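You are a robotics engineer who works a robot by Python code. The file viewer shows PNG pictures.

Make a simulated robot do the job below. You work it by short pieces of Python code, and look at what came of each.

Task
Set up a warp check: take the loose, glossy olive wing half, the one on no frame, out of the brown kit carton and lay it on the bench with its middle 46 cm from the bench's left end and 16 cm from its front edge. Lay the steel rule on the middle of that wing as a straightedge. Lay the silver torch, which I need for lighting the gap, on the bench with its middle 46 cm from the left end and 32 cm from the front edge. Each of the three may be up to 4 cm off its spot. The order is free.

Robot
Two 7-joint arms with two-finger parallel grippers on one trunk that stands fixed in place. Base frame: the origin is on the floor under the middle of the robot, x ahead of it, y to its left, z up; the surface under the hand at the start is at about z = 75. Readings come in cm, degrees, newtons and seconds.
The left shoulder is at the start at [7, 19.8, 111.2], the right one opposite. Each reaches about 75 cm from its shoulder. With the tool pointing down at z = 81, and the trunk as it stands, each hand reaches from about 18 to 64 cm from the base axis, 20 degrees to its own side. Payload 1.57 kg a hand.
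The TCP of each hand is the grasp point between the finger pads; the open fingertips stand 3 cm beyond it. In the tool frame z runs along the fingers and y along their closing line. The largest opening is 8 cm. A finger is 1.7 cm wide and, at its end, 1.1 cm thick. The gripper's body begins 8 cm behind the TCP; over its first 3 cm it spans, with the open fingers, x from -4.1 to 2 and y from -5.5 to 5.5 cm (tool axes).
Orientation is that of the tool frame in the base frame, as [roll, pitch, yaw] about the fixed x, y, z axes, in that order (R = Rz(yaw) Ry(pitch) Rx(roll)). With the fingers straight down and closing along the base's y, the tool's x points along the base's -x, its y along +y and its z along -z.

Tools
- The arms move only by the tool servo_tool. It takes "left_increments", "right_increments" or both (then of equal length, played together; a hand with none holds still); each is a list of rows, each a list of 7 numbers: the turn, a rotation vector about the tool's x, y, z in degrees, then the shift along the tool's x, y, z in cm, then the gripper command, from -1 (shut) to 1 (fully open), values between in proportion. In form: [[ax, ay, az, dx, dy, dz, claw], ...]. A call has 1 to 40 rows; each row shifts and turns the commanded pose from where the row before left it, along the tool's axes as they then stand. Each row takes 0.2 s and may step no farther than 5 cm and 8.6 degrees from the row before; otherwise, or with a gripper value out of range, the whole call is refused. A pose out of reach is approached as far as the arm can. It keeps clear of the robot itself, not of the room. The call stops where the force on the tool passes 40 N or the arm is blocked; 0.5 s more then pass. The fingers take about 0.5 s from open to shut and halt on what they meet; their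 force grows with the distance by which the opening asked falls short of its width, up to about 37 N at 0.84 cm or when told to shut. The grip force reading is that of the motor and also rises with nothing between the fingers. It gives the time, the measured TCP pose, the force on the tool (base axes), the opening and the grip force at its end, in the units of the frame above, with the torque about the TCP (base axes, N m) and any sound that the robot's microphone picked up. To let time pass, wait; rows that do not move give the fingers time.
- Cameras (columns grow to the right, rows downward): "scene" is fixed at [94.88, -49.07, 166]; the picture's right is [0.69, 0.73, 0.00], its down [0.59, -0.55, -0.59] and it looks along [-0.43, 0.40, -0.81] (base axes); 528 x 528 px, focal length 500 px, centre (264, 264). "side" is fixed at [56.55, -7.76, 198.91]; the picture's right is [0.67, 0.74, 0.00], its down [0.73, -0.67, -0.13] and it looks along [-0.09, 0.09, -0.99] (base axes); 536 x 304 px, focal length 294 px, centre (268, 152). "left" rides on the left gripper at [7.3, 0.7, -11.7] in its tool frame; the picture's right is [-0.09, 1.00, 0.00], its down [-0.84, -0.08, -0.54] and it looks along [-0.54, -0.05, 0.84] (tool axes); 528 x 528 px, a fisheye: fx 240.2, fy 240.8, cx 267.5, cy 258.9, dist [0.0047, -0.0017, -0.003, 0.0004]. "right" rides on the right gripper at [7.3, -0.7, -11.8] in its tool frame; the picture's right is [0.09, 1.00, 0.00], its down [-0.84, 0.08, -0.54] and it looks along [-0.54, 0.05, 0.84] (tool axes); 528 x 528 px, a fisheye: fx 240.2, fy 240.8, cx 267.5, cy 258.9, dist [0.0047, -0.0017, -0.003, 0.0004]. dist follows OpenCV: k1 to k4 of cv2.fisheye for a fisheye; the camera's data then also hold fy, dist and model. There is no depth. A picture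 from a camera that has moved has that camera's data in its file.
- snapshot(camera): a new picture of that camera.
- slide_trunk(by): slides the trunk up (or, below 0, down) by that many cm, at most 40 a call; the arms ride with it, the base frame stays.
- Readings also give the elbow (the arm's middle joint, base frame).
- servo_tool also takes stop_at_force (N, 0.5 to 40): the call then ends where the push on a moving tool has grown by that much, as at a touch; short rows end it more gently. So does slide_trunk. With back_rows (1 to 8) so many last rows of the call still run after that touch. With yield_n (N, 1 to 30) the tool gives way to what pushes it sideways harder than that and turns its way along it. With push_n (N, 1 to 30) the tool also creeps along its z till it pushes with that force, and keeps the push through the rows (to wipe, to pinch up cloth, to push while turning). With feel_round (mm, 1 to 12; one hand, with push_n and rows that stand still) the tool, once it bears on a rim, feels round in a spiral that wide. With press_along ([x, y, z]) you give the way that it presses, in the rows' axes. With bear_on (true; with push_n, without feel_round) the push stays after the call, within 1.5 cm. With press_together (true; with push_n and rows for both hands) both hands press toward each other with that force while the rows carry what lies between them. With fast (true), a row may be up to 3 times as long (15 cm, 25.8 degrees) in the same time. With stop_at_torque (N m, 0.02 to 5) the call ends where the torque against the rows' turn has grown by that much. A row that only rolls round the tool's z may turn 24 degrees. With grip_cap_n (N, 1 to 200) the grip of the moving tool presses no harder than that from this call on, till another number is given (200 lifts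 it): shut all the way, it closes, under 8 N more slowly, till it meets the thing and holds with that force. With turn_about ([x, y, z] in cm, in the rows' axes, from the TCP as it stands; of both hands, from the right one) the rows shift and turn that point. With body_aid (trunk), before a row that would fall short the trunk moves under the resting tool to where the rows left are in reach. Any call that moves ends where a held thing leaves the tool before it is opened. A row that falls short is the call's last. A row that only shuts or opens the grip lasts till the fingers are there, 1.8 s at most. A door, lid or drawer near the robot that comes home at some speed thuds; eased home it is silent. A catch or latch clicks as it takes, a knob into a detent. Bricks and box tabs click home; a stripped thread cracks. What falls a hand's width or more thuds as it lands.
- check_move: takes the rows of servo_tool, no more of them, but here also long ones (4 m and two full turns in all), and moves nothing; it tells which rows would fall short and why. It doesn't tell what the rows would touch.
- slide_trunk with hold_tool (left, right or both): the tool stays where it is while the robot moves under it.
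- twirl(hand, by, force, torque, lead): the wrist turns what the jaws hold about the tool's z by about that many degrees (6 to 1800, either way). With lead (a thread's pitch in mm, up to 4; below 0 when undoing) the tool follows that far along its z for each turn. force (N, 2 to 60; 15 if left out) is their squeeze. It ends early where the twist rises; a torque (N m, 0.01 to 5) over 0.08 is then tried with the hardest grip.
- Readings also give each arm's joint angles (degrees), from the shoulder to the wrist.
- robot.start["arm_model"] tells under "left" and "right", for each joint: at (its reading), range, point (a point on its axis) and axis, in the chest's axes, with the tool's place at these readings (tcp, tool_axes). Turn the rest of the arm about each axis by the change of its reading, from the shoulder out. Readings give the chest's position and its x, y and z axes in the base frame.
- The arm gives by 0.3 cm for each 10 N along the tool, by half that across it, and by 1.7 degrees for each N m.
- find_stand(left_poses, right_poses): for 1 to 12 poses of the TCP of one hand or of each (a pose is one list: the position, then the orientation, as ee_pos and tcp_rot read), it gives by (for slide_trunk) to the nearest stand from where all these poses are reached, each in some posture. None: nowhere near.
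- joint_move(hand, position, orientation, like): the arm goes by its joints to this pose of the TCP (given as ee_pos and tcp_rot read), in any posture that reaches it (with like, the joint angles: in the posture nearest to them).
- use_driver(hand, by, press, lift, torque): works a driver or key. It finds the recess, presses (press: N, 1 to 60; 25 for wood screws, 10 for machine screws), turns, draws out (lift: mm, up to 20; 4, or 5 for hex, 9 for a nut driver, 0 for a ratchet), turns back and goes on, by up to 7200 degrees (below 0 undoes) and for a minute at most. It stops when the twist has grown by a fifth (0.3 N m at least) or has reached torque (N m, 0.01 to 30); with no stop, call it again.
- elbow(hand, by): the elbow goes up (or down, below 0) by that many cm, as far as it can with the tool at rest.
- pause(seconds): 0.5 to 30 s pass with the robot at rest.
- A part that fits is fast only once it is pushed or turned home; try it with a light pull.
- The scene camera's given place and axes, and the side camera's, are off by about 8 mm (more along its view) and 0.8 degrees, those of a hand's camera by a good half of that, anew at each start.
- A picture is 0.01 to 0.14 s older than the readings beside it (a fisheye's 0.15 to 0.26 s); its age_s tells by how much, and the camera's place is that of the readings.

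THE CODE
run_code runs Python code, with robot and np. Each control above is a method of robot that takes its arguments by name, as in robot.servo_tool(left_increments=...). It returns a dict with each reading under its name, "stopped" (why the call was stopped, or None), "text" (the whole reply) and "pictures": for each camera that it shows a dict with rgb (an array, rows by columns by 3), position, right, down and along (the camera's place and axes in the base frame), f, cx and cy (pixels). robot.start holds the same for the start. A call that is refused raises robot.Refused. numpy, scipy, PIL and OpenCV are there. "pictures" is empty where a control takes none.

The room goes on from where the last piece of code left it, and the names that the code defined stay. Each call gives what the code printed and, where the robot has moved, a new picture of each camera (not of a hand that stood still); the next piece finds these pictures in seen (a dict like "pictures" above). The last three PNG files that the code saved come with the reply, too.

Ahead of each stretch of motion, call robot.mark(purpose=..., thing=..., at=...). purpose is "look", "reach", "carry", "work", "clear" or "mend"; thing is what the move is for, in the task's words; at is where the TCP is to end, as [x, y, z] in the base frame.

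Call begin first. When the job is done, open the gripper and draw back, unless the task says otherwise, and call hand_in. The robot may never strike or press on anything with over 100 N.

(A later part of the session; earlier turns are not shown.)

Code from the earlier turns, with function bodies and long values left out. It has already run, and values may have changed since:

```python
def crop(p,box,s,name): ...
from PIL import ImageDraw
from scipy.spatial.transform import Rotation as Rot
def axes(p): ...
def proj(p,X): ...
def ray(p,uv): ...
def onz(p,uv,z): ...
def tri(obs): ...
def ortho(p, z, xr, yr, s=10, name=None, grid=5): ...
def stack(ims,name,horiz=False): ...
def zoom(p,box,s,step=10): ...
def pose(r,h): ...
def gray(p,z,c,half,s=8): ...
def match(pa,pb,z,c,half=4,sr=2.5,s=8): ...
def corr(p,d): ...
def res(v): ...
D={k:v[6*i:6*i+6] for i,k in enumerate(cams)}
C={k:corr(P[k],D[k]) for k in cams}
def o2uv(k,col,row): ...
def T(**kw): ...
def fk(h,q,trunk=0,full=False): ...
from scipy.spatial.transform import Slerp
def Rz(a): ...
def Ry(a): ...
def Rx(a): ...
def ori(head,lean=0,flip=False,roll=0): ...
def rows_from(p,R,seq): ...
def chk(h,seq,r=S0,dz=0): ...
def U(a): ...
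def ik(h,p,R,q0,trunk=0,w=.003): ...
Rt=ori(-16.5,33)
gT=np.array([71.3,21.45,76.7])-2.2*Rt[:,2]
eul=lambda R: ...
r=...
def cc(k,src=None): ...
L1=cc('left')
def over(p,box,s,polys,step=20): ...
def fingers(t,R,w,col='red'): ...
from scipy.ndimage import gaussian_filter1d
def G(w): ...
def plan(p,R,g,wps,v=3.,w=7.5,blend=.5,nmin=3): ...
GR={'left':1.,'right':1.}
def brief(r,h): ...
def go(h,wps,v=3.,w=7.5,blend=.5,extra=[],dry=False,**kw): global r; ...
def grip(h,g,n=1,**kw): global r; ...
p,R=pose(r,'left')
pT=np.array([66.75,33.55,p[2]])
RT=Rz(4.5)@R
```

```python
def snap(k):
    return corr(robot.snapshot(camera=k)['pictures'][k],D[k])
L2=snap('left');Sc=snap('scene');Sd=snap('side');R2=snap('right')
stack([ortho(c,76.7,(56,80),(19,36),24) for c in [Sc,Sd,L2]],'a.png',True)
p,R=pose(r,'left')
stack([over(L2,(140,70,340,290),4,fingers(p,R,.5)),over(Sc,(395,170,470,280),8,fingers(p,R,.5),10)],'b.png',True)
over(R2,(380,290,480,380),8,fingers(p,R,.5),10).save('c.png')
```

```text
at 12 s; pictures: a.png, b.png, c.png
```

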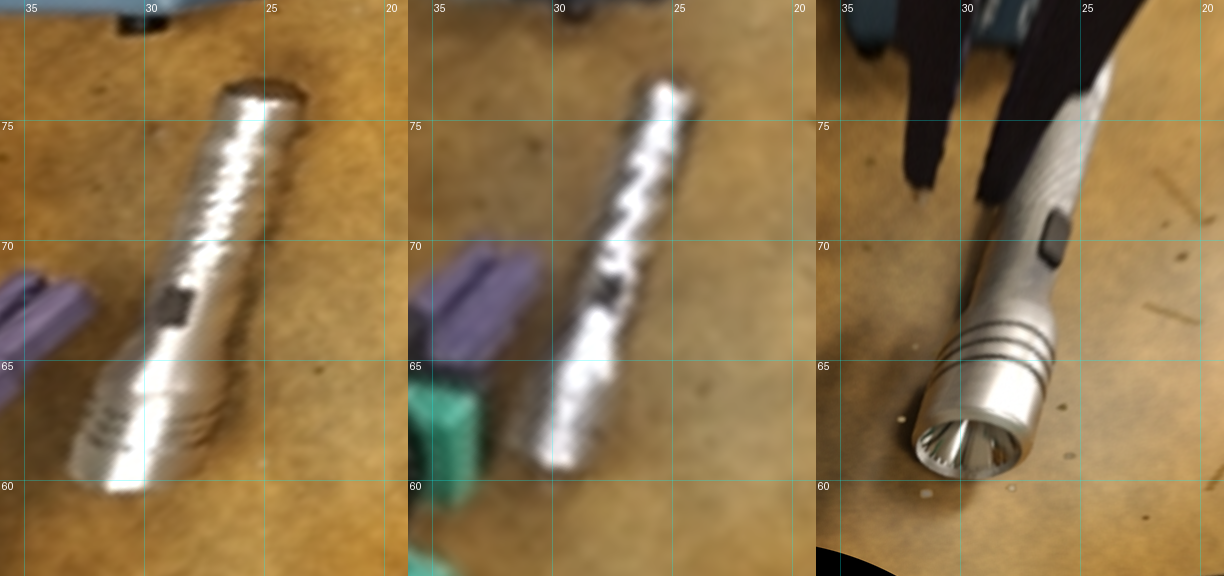

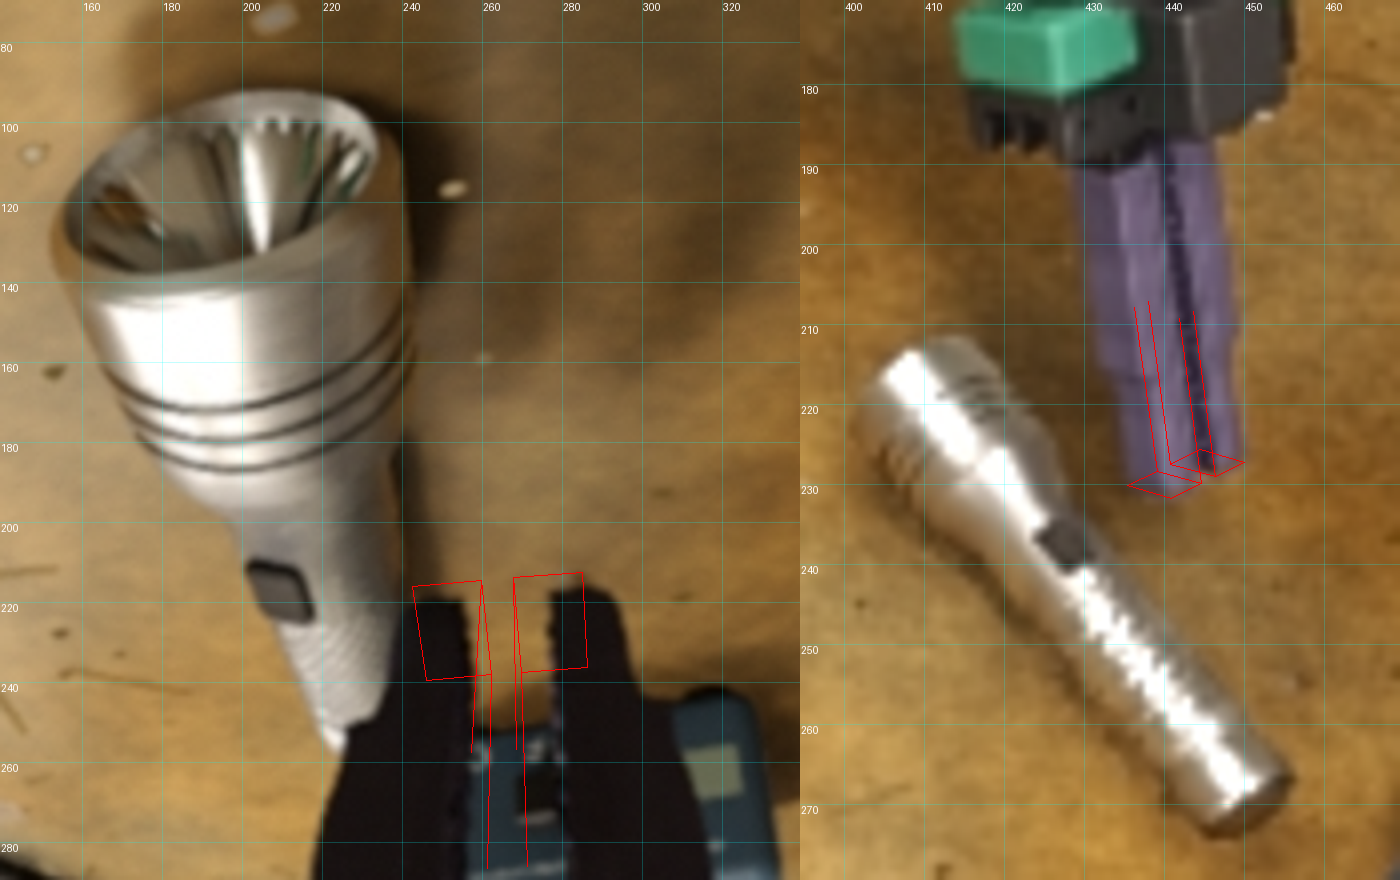

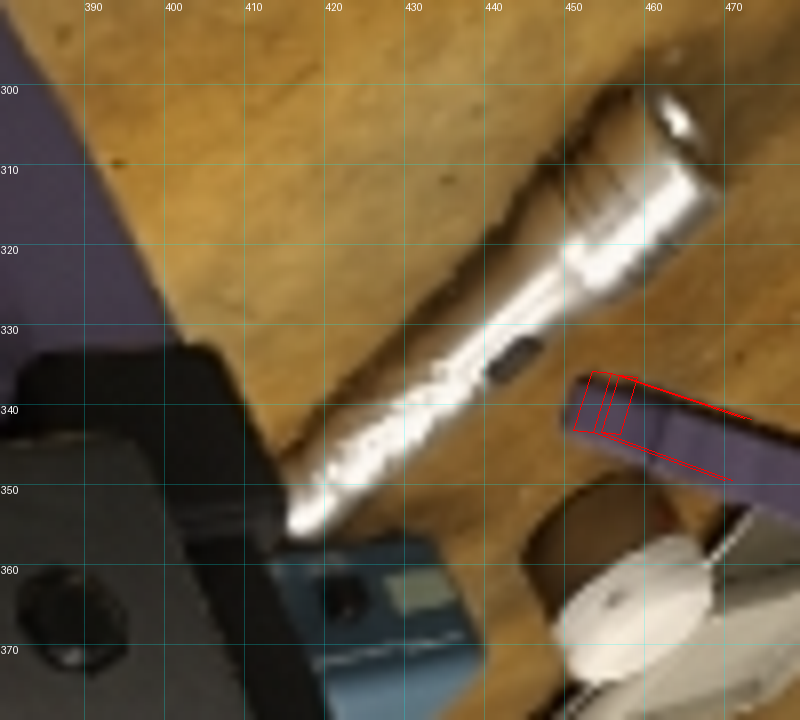

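```python
r=robot.pause(seconds=.5);brief(r,'left')
L2=snap('left');Sc=snap('scene');Sd=snap('side');R2=snap('right')
p,R=pose(r,'left')
def torchw(hd,tl):
    hd=np.array(hd);tl=np.array(tl);a=(tl-hd);Ln=np.linalg.norm(a);a/=Ln;b=np.cross([0,0,1],a);b/=np.linalg.norm(b);c=np.cross(a,b)
    th=np.linspace(0,2*np.pi,40)[:,None]
    return [(hd+s*a+rr*(np.cos(th)*b+np.sin(th)*c),'blue') for s,rr in[(0,2.15),(3.5,2.15),(6,1.47),(10,1.47),(Ln,1.5)]]
W=torchw([60.9,29.8,77.1],[76.4,25.0,76.45])
stack([over(L2,(140,70,340,290),4,fingers(p,R,r['left_gripper_width'])+W),over(Sc,(395,170,470,280),8,W,10)],'b.png',True)
stack([over(R2,(380,290,480,380),8,W,10),over(Sd,(325,125,375,180),12,W,10)],'c.png',True)
```

```text
t 12.6 stopped None {'ee_pos': [67.19, 31.39, 81.96], 'tcp_rot': [-179.9, 33.0, 167.2], 'contact_force': [-0.5, 0.0, 0.2], 'mean force': [0.15, 0.06, 0.32], 'torque': [-0.01, 0.0, -0.02], 'gripper_width': 0.0, 'finger_force': 10.6, 'joint angles': [100.3, 46.3, -104.6, 68.1, 93.9, -53.2, 9.7], 'elbow': [25.92, 36.04, 100.62]}
   chest position: [0.27, 0.06, 98.17]
at 13 s; pictures: scene, left, side, b.png, c.png
```

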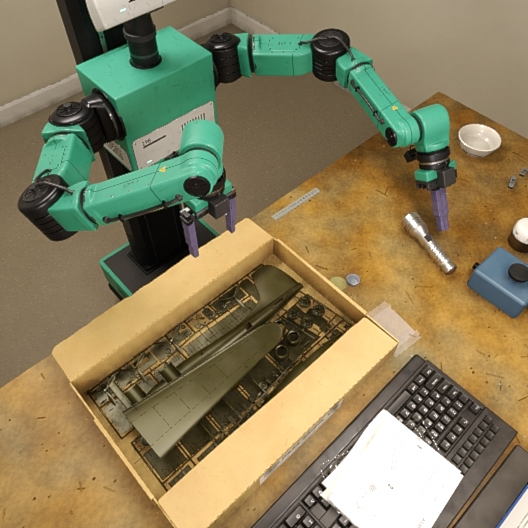

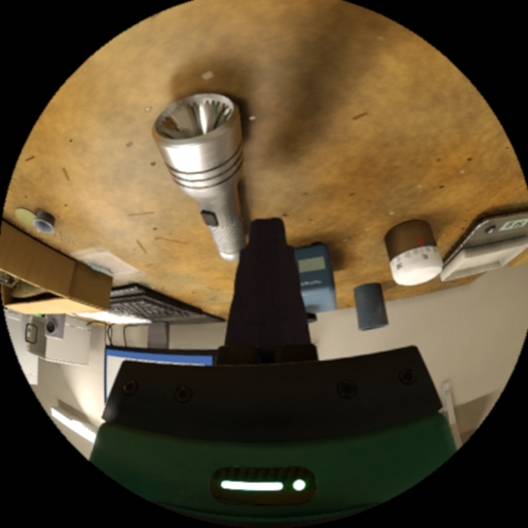

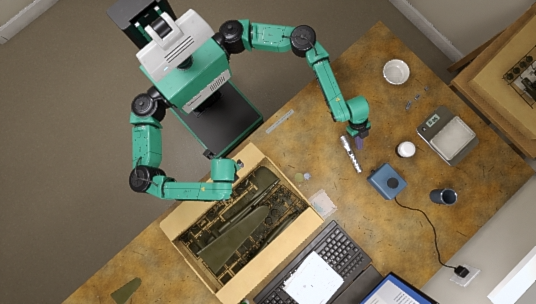

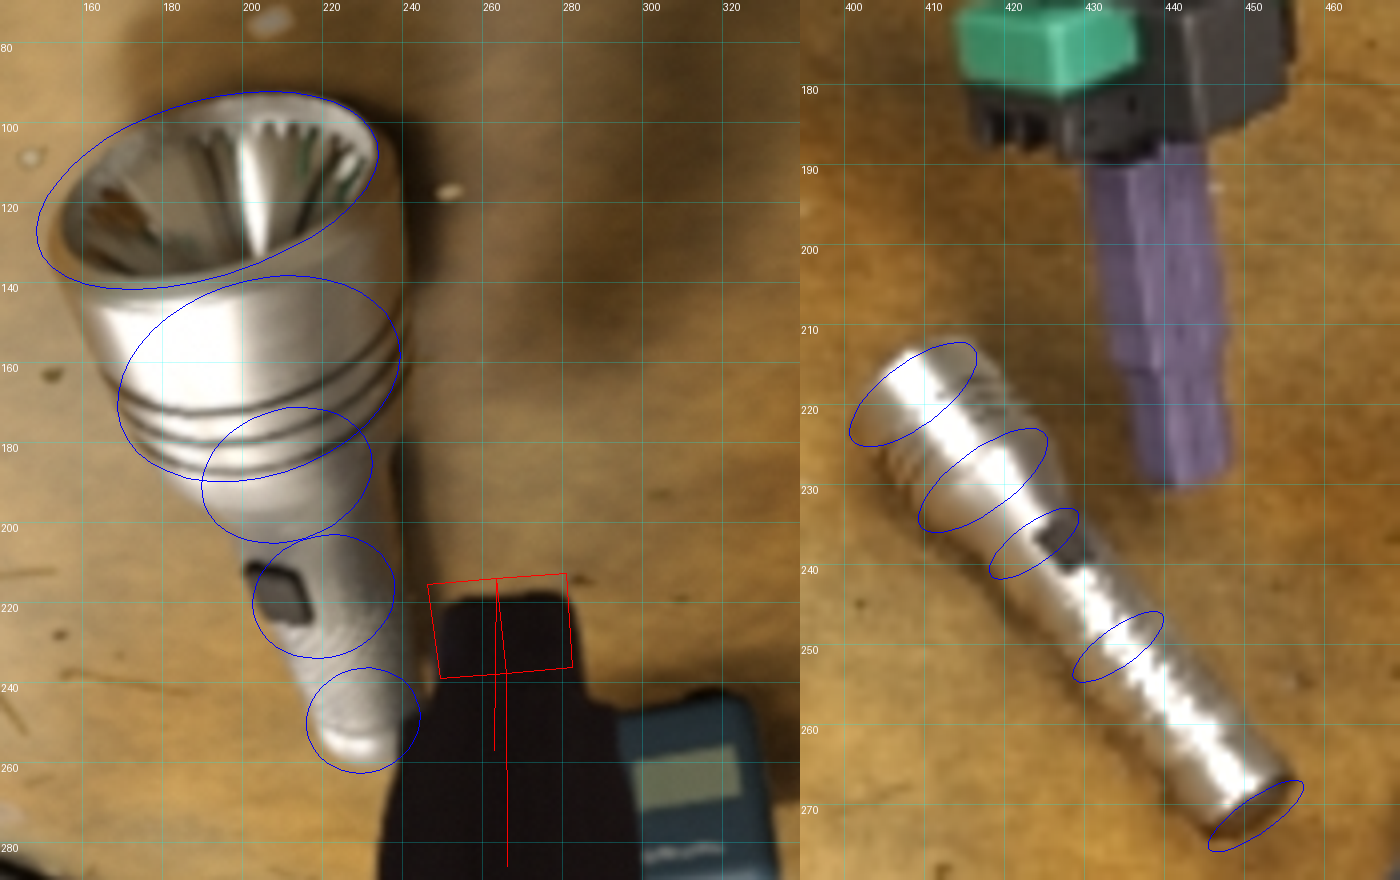

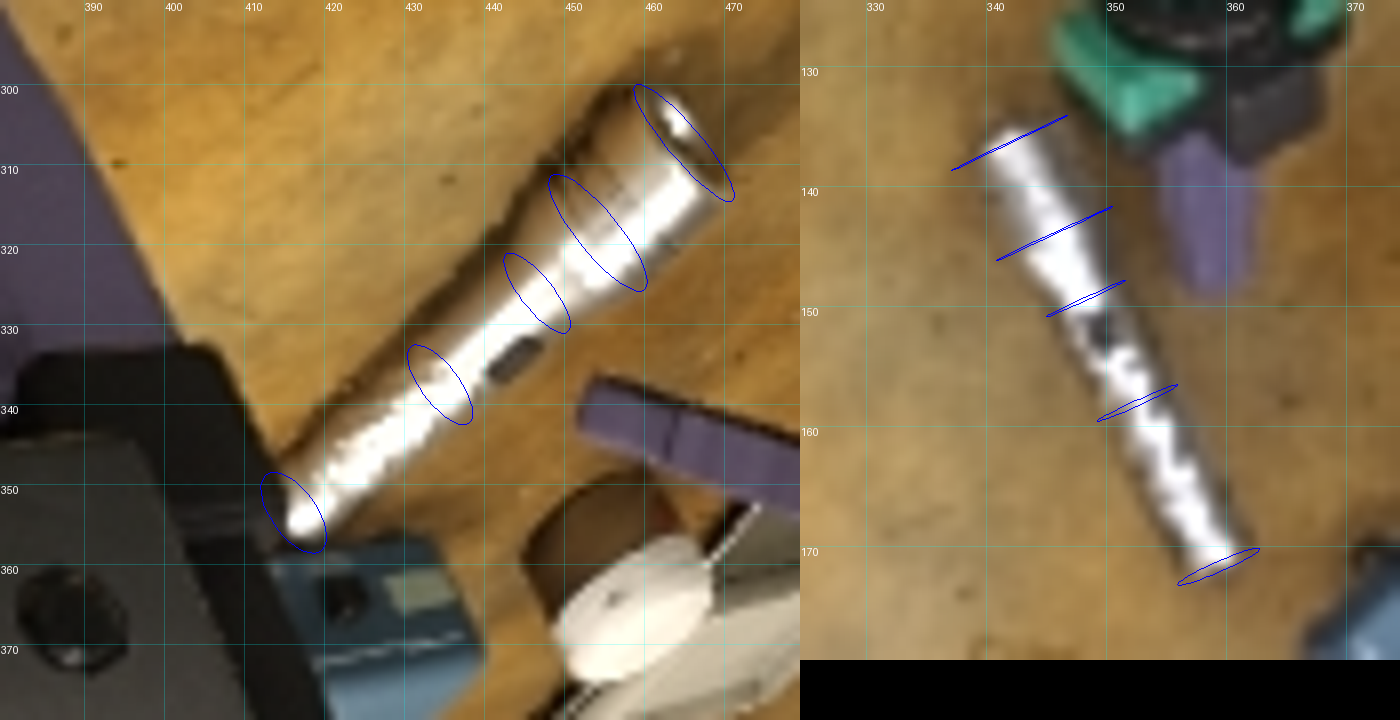

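```python
Rt=ori(-17.3,26);ax=np.array([68.85,27.4,76.8])
tipz=75.1+.85*np.sin(np.radians(26));tip=ax+Rt[:,2]*(ax[2]-tipz)/np.cos(np.radians(26));gT=tip-3*Rt[:,2];print(gT)
robot.mark(purpose='mend',thing='silver torch',at=[float(x) for x in gT])
if go('left',[(gT+[-.3,0,4.7],Rt,G(5.5)),(gT+[0,0,2.5],Rt,G(5.5)),(gT,Rt,G(5))],v=1.3,blend=.5,grip_cap_n=200):
    grip('left',-1,n=2,grip_cap_n=200)
```

```text
[68.21250168 27.59855862 78.16899761]
10 rows: every row is in reach
t 15.2 stopped None {'ee_pos': [68.25, 27.58, 78.38], 'tcp_rot': [179.9, 26.1, 162.8], 'contact_force': [-0.4, -0.4, 0.6], 'torque': [0.01, 0.0, 0.02], 'gripper_width': 4.9, 'finger_force': 0.1, 'joint angles': [94.2, 33.1, -101.1, 52.1, 97.4, -59.0, 1.4], 'elbow': [29.26, 31.03, 99.37]}
   left joints allow a turn about the tool's z of: [170.0, -170.0]
   chest position: [0.29, 0.04, 98.17]
t 16.3 stopped None {'ee_pos': [68.25, 27.58, 78.4], 'tcp_rot': [-180.0, 26.1, 162.8], 'contact_force': [-1.0, -0.3, 0.0], 'mean force': [-0.04, 0.39, 0.18], 'torque': [-0.07, -0.14, -0.03], 'gripper_width': 2.9, 'finger_force': 37.0, 'joint angles': [94.2, 33.0, -101.0, 51.8, 97.6, -59.1, 1.2], 'elbow': [29.56, 31.17, 99.18]}
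   left joints allow a turn about the tool's z of: [170.0, -170.0]
   chest position: [0.28, 0.04, 98.17]
at 16 s; pictures: scene, left, side
```

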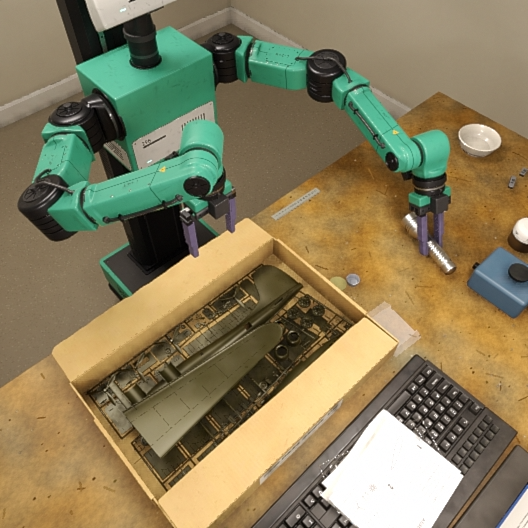

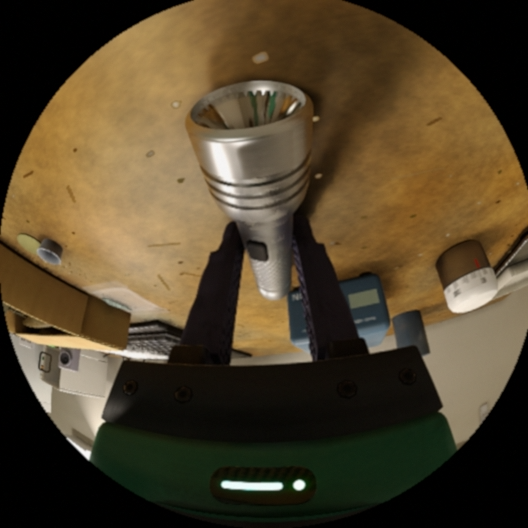

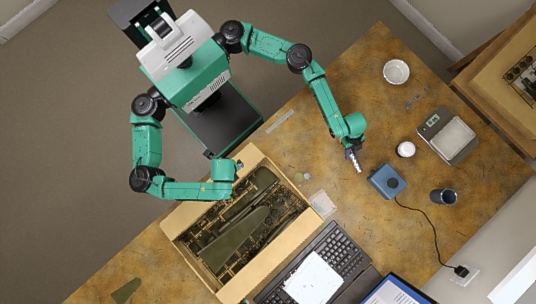

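```python
p,R=pose(r,'left');pT=np.array([66.15,33.6,p[2]]);RT=Rz(4)@R
robot.mark(purpose='carry',thing='silver torch',at=[float(x) for x in pT])
if go('left',[(p+[-.2,.2,1.6],R,-1),(pT+[0,-.2,1.6],RT,-1),(pT+[0,0,.6],RT,-1)],v=1.5,blend=.6):
    La=snap('left');zoom(La,(140,40,400,330),3,50).save('a.png')
    go('left',[(pT+[0,0,-.3],RT,-1)],v=.3,blend=.2,stop_at_force=3.5)
```

```text
9 rows: every row is in reach
t 19.1 stopped None {'ee_pos': [66.06, 33.77, 78.86], 'tcp_rot': [-179.8, 26.1, 166.6], 'contact_force': [0.5, 0.6, -1.6], 'torque': [-0.01, 0.0, -0.01], 'gripper_width': 2.9, 'finger_force': 36.7, 'joint angles': [97.0, 42.8, -103.5, 58.5, 98.3, -59.0, 1.6], 'elbow': [27.21, 34.68, 99.85]}
   left joints allow a turn about the tool's z of: [170.0, -170.0]
   chest position: [0.42, -0.01, 98.24]
4 rows: every row is in reach
t 20.6 stopped stopped in row 4 (left hand): the force on the tool changed by as much as was asked; the commanded pose now lies on the row's line, as far along as the tool got {'ee_pos': [66.28, 33.61, 78.42], 'tcp_rot': [179.9, 26.1, 166.8], 'contact_force': [0.6, 0.5, -2.1], 'torque': [-0.01, -0.02, -0.04], 'gripper_width': 2.9, 'finger_force': 37.2, 'joint angles': [96.2, 42.6, -103.6, 58.7, 97.5, -58.1, 2.4], 'elbow': [27.01, 34.81, 99.77]}
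   left joints allow a turn about the tool's z of: [170.0, -170.0]
   chest position: [0.42, -0.02, 98.23]
   stopped in row 4 (left hand): the force on the tool changed by as much as was asked; the commanded pose now lies on the row's line, as far along as the tool got
at 21 s; pictures: scene, left, side, a.png
```

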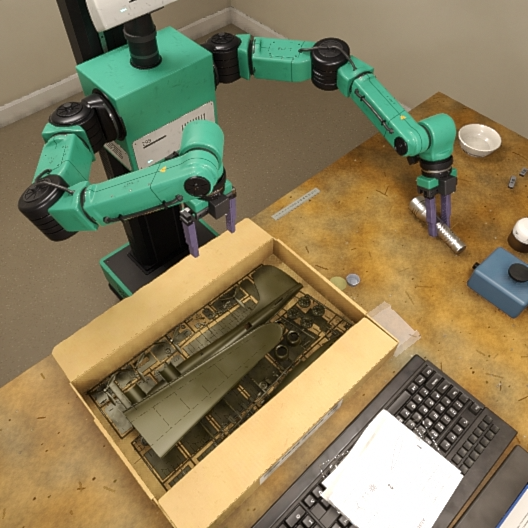

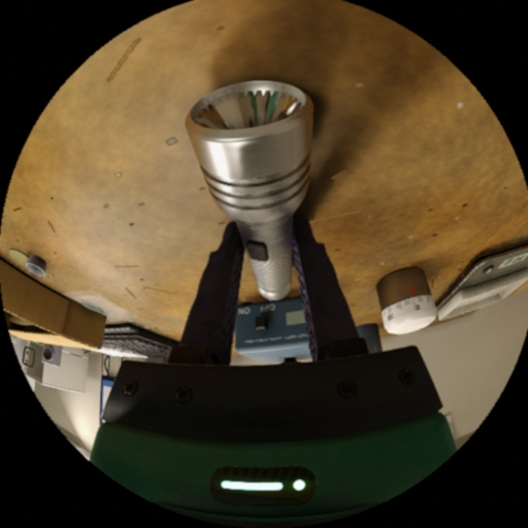

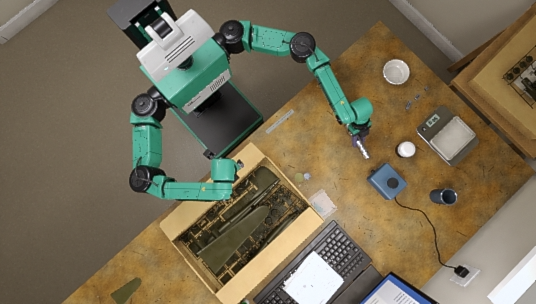

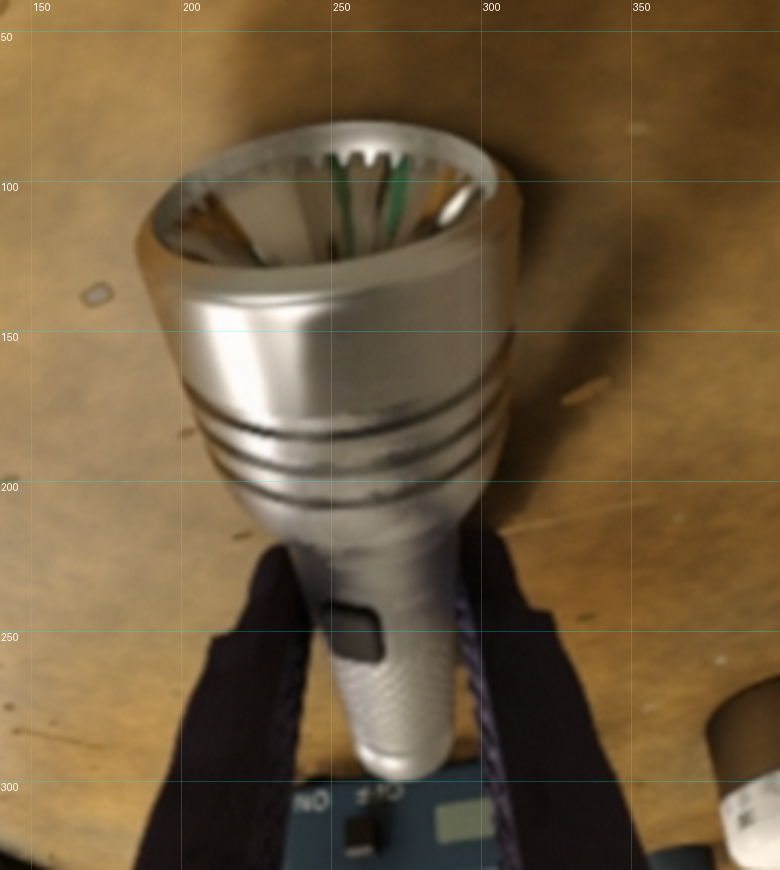

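```python
wait=np.array([37,42,95.])
robot.mark(purpose='clear',thing='silver torch',at=[float(x) for x in wait])
grip('left',G(5))
p,R=pose(r,'left')
go('left',[(p+[-1.2,.3,6.5],R,G(5)),(wait,ori(-92),G(4))],v=3.5,w=8,blend=.6)
```

```text
t 21.2 stopped None {'ee_pos': [66.11, 33.53, 78.32], 'tcp_rot': [180.0, 26.1, 166.8], 'contact_force': [0.2, 0.0, 0.5], 'mean force': [-0.02, -0.03, -0.73], 'torque': [-0.01, -0.01, -0.01], 'gripper_width': 5.0, 'finger_force': 0.1, 'joint angles': [96.2, 42.7, -103.6, 58.8, 97.5, -58.2, 2.5], 'elbow': [27.14, 34.83, 99.67]}
   left joints allow a turn about the tool's z of: [170.0, -170.0]
   chest position: [0.38, -0.03, 98.24]
16 rows: every row is in reach
t 25.1 stopped None {'ee_pos': [37.05, 41.94, 94.89], 'tcp_rot': [180.0, 0.0, 88.4], 'contact_force': [0.2, -0.6, -0.7], 'torque': [0.0, 0.03, 0.01], 'gripper_width': 3.99, 'finger_force': 0.0, 'joint angles': [168.3, 81.8, -138.6, 106.0, 107.3, -115.5, -67.8], 'elbow': [10.14, 44.08, 103.01]}
   left joints allow a turn about the tool's z of: [100.0, -240.0]
   chest position: [0.39, 0.1, 98.08]
at 25 s; pictures: scene, left, side
```

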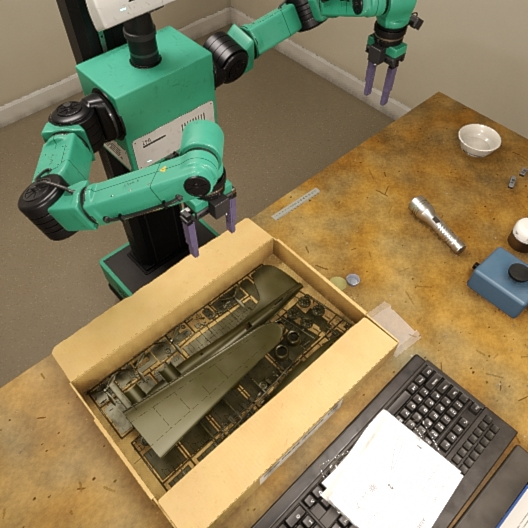

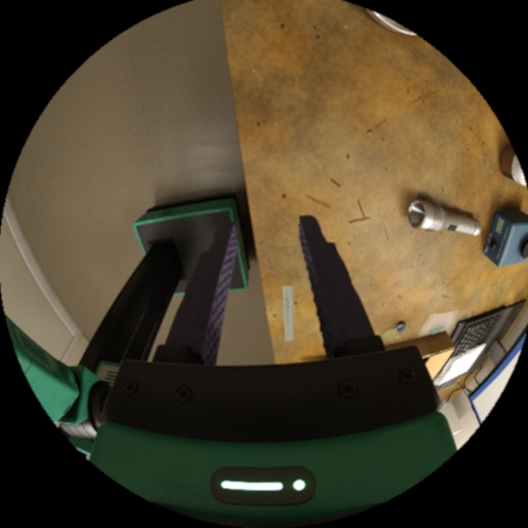

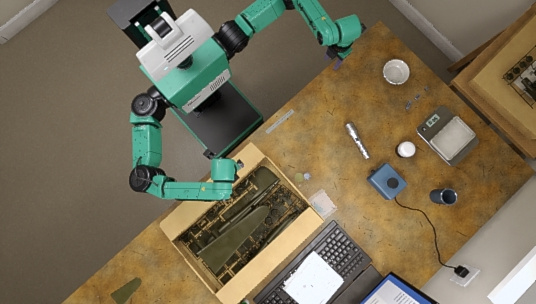

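```python
Sc=snap('scene');Sd=snap('side');R2=snap('right');L3=snap('left')
stack([ortho(c,76.7,(54,80),(25,42),22) for c in [Sc,Sd,L3]],'a.png',True)
def avg(k,n=6):
    ps=[snap(k) for i in range(n)];q=dict(ps[0]);q['rgb']=np.mean([np.asarray(p['rgb'],float) for p in ps],0);return q
def gam(p,g=.6):
    q=dict(p);q['rgb']=255*(np.asarray(p['rgb'],float)/255)**g;return q
ScA=avg('scene');R2=avg('right')
zoom(gam(ScA),(170,290,310,410),9,20).save('b.png')
zoom(gam(R2),(60,220,300,345),6,20).save('c.png')
```

```text
at 25 s; pictures: a.png, b.png, c.png
```

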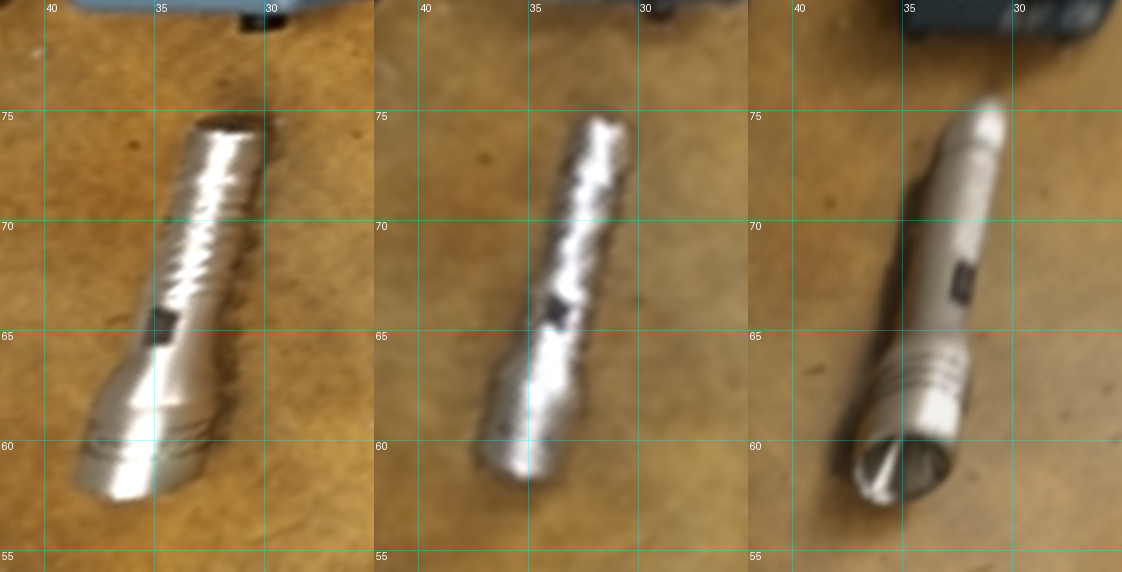

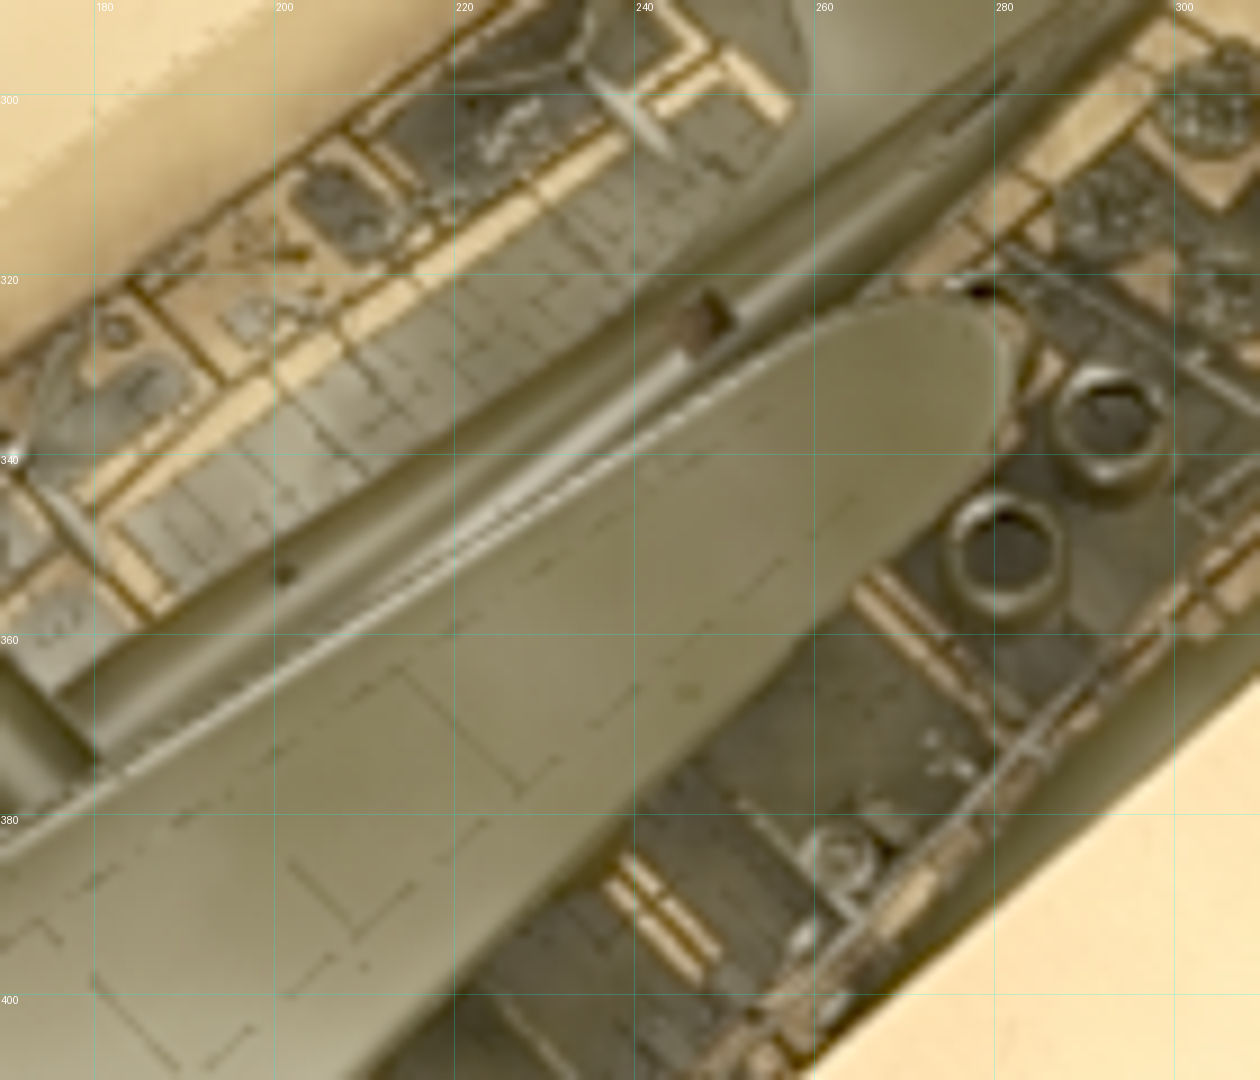

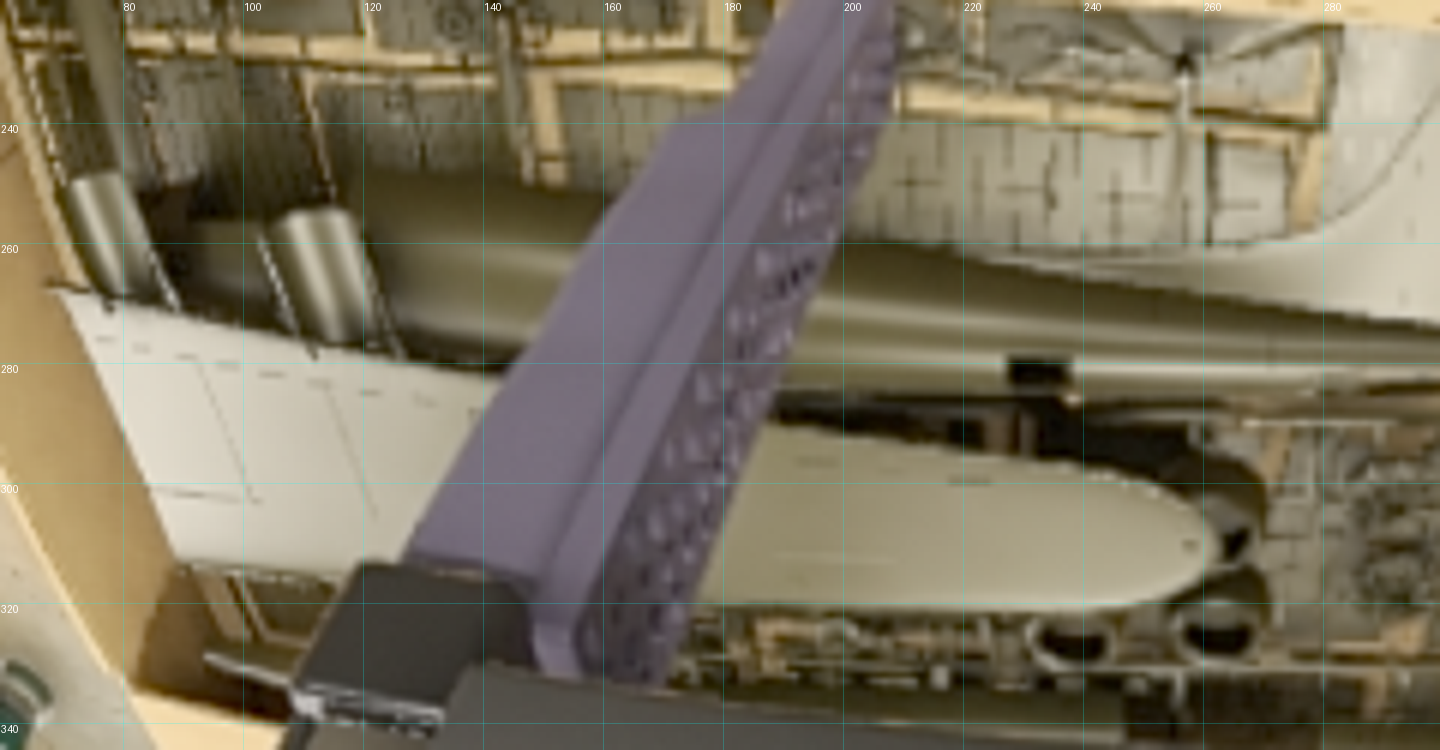

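```python
Rg=ori(-84.5,38,True);tip=np.array([61.0,-23.3,78.2]);gW=tip-3*Rg[:,2];print(gW)
hov=gW+[-.1,0,3.5]
p,R=pose(r,'right')
wps=[(p+(hov-p)*[.33,.33,.2],ori(92,0,True),1),(p+(hov-p)*[.7,.66,.5],ori(4,14,True),1),(hov,Rg,1)]
for al in (72,76,80):
    Rp=ori(al+5.5,38,True);tp=np.array([50.2,33.3,75.5])-5.4*U(al)-3*Rp[:,2]
    print(al,chk('right',wps+[(gW,Rg,1),(gW+[-.5,0,6],Rg,1),([57,2,87],ori(0,38,True),1),(tp+[0,0,5],Rp,1),(tp,Rp,1)],r))
go('right',wps,w=8.3,blend=.8,dry=True)
```

```text
[ 60.82297439 -21.46151872  80.56403226]
72 every row is in reach
76 every row is in reach
80 every row is in reach
37 rows: every row is in reach
at 25 s; pictures: scene, side
```

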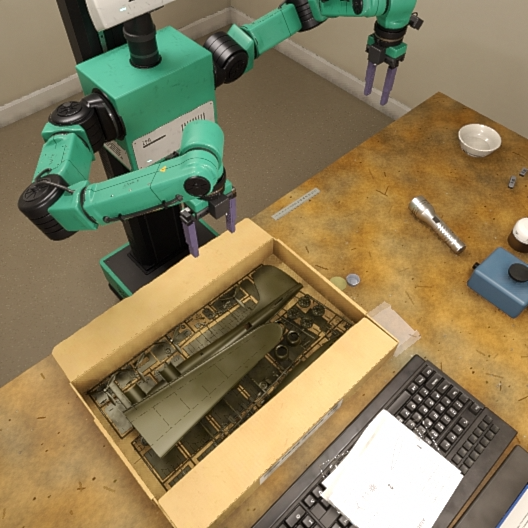

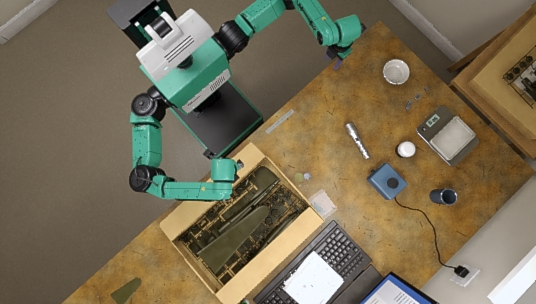

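```python
robot.mark(purpose='reach',thing='loose olive wing half',at=[float(x) for x in gW])
go('right',wps,w=8.3,blend=.8)
R3=avg('right',4)
zoom(gam(R3),(150,40,390,400),3.5,20).save('a.png')
```

```text
37 rows: every row is in reach
t 33.0 stopped None {'ee_pos': [60.93, -21.25, 84.1], 'tcp_rot': [-180.0, -38.2, -84.6], 'contact_force': [0.3, -0.4, 0.3], 'torque': [0.02, 0.01, 0.0], 'gripper_width': 8.0, 'finger_force': 0.1, 'joint angles': [97.9, -1.4, -101.7, 11.4, -115.1, 98.5, 92.4], 'elbow': [32.06, -16.39, 101.31]}
   right joints allow a turn about the tool's z of: [80.0, -260.0]
   chest position: [0.26, 0.09, 98.14]
at 33 s; pictures: scene, right, side, a.png
```

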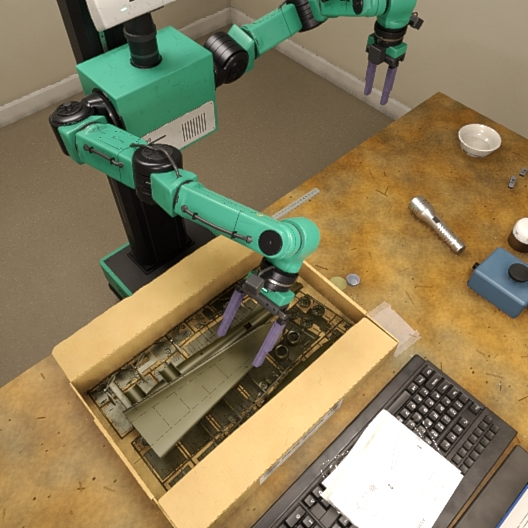

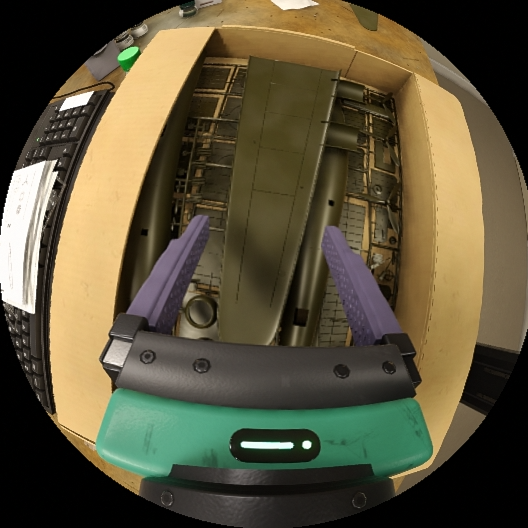

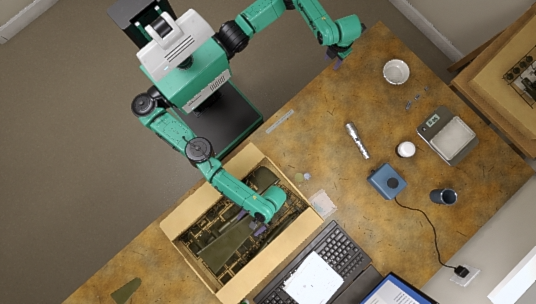

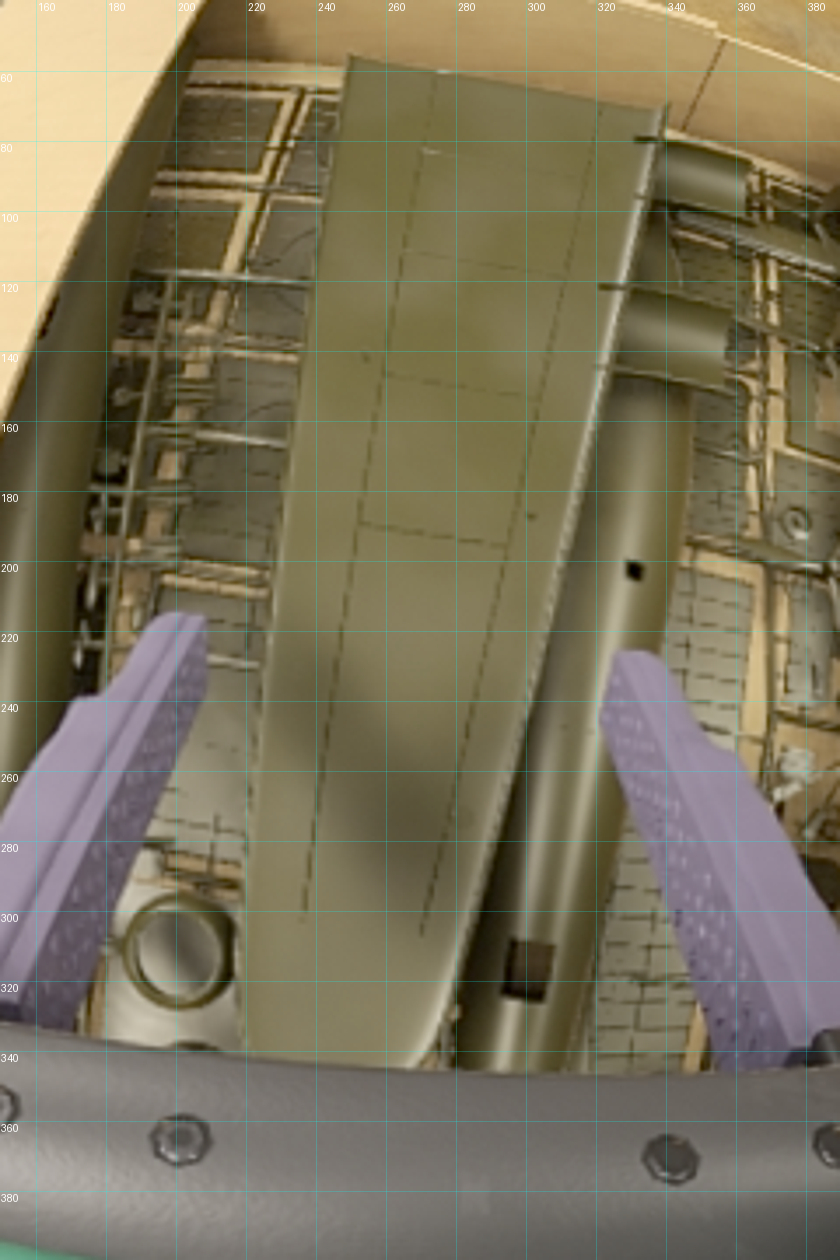

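```python
print('dot fus',tri([(R3,(330.7,202.5)),(ScA,(201.2,353.3)),o2uv('right',645,423)]))
print('window',tri([(R3,(300.3,316.7)),(ScA,(247.2,325.8)),(R2,(232.5,282.3)),o2uv('right',417,404)]))
print('root far',tri([(R3,(249,55.5)),o2uv('scene',1031,170),o2uv('right',1028,171),(R2,(88.5,313))]))
print('root near',tri([(R3,(339,71)),o2uv('scene',1037,407),o2uv('right',1034,399),(R2,(68.5,267.5))]))
print('panel far',tri([(R3,(252.5,189)),(ScA,(227.5,377.5))]),'panel near',tri([(R3,(294,195.5)),(ScA,(213.3,363.5))]))
print('ring2',tri([(R3,(200.5,311.5)),(ScA,(281.2,350.5)),(R2,(238.3,327))]))
def edge(p,y,z,x0,x1,hw=.8):
    xs=np.arange(x0,x1,.02);ys=np.linspace(y-hw,y+hw,9)
    return xs,ys
stack([ortho(gam(c),78.2,(52,68),(-34,-10),26,grid=2) for c in (R3,R2)],'a.png',True)
stack([ortho(gam(c),78.2,(52,68),(-34,-10),26,grid=2) for c in (ScA,C['right'])],'b.png',True)
p,R=pose(r,'right');S3=avg('scene')
over(gam(S3),(200,280,300,380),9,fingers(p,R,8),10).save('c.png')
print(R3['position'],R2['position'],C['right']['position'],ScA['position'])
```

```text
dot fus (array([ 55.44, -27.73,  77.73]), [0.04, 0.03, 0.04])
window (array([ 56.65, -17.06,  77.18]), [0.05, 0.03, 0.06, 0.05])
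root far (array([ 66.34, -44.86,  78.87]), [0.19, 0.11, 0.02, 0.1])
root near (array([ 55.72, -44.97,  79.04]), [0.02, 0.25, 0.11, 0.18])
panel far (array([ 62.72, -27.32,  78.23]), [0.05, 0.05]) panel near (array([ 58.95, -27.45,  78.32]), [0.08, 0.08])
ring2 (array([ 65.33, -16.09,  77.78]), [0.13, 0.07, 0.06])
[ 61.25785616 -19.56755801  97.98589884] [ 35.60013434 -14.0756937  103.42718532] [ 35.60976617 -14.17561768 116.5973195 ] [ 94.5921134  -48.48833873 164.98472213]
at 33 s; pictures: a.png, b.png, c.png
```

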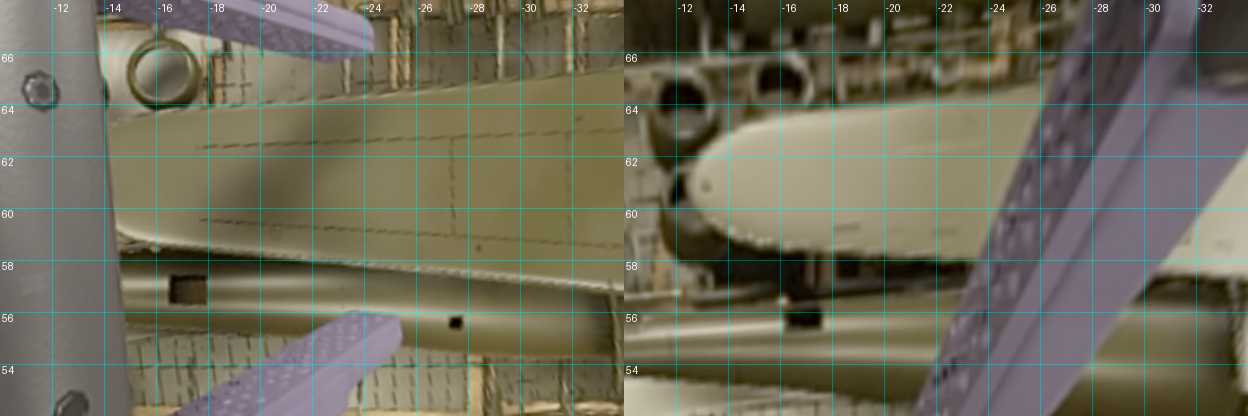

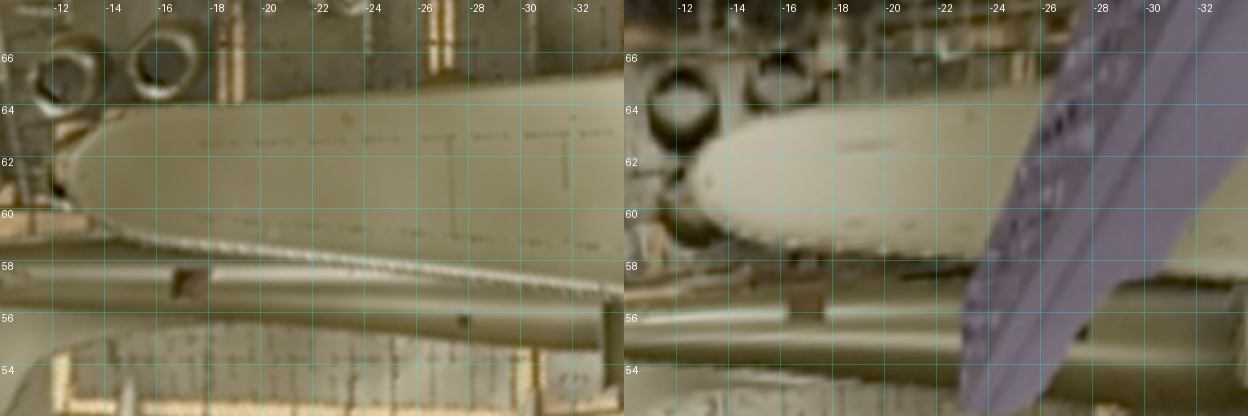

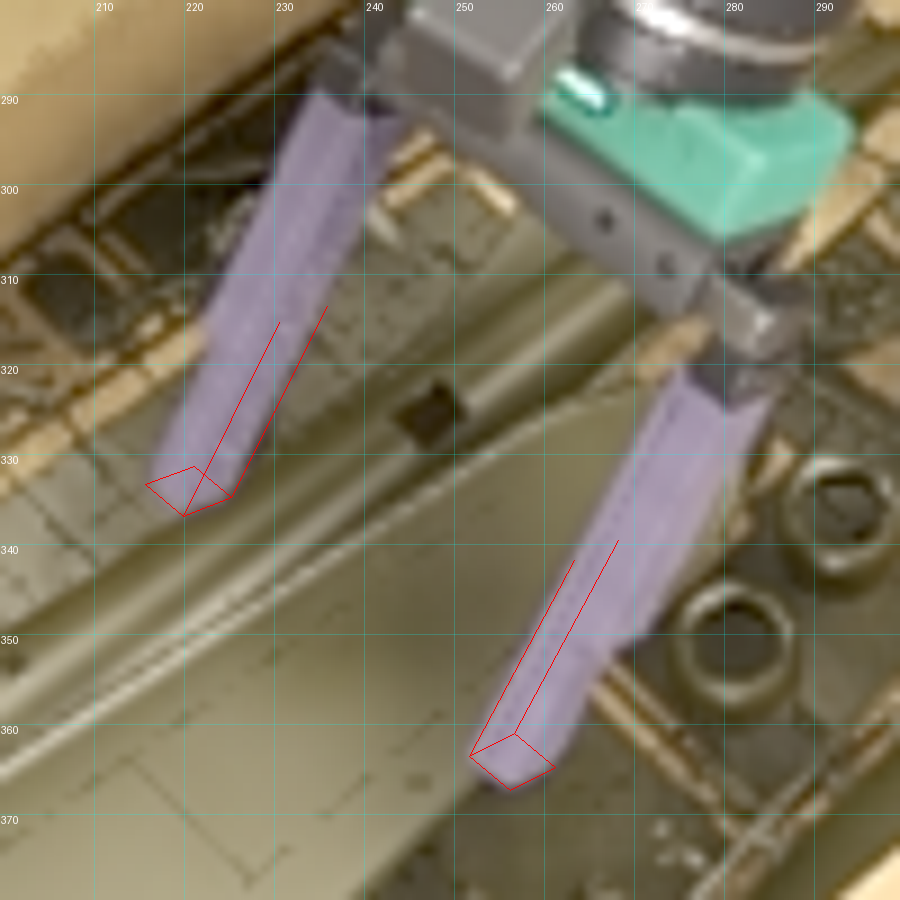

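```python
tip=np.array([61.1,-23.6,77.95]);gW=tip-3*Rg[:,2];print(gW)
robot.mark(purpose='reach',thing='loose olive wing half',at=[float(x) for x in gW])
go('right',[(gW+[0,0,1.2],Rg,G(7.5))],v=1.,blend=.4)
def wview(name='a.png'):
    c=snap('right');p,R=pose(r,'right');s=snap('scene');print('tip',(p+3*R[:,2]).round(2))
    stack([zoom(gam(c),(170,170,370,330),4,20),zoom(gam(s),(190,310,270,390),8,10)],name,True);return c
R4=wview()
```

```text
[ 60.92297439 -21.76151872  80.31403226]
5 rows: every row is in reach
t 34.4 stopped None {'ee_pos': [60.67, -21.89, 81.6], 'tcp_rot': [-179.7, -37.9, -84.7], 'contact_force': [-0.5, 0.0, -0.2], 'torque': [-0.03, 0.02, 0.03], 'gripper_width': 7.5, 'finger_force': 0.1, 'joint angles': [96.0, 2.7, -102.2, 18.1, -114.5, 97.1, 96.6], 'elbow': [32.13, -18.33, 100.04]}
   right joints allow a turn about the tool's z of: [70.0, -260.0]
   chest position: [0.26, 0.08, 98.14]
tip [ 60.86 -23.72  79.23]
at 34 s; pictures: scene, right, side, a.png
```

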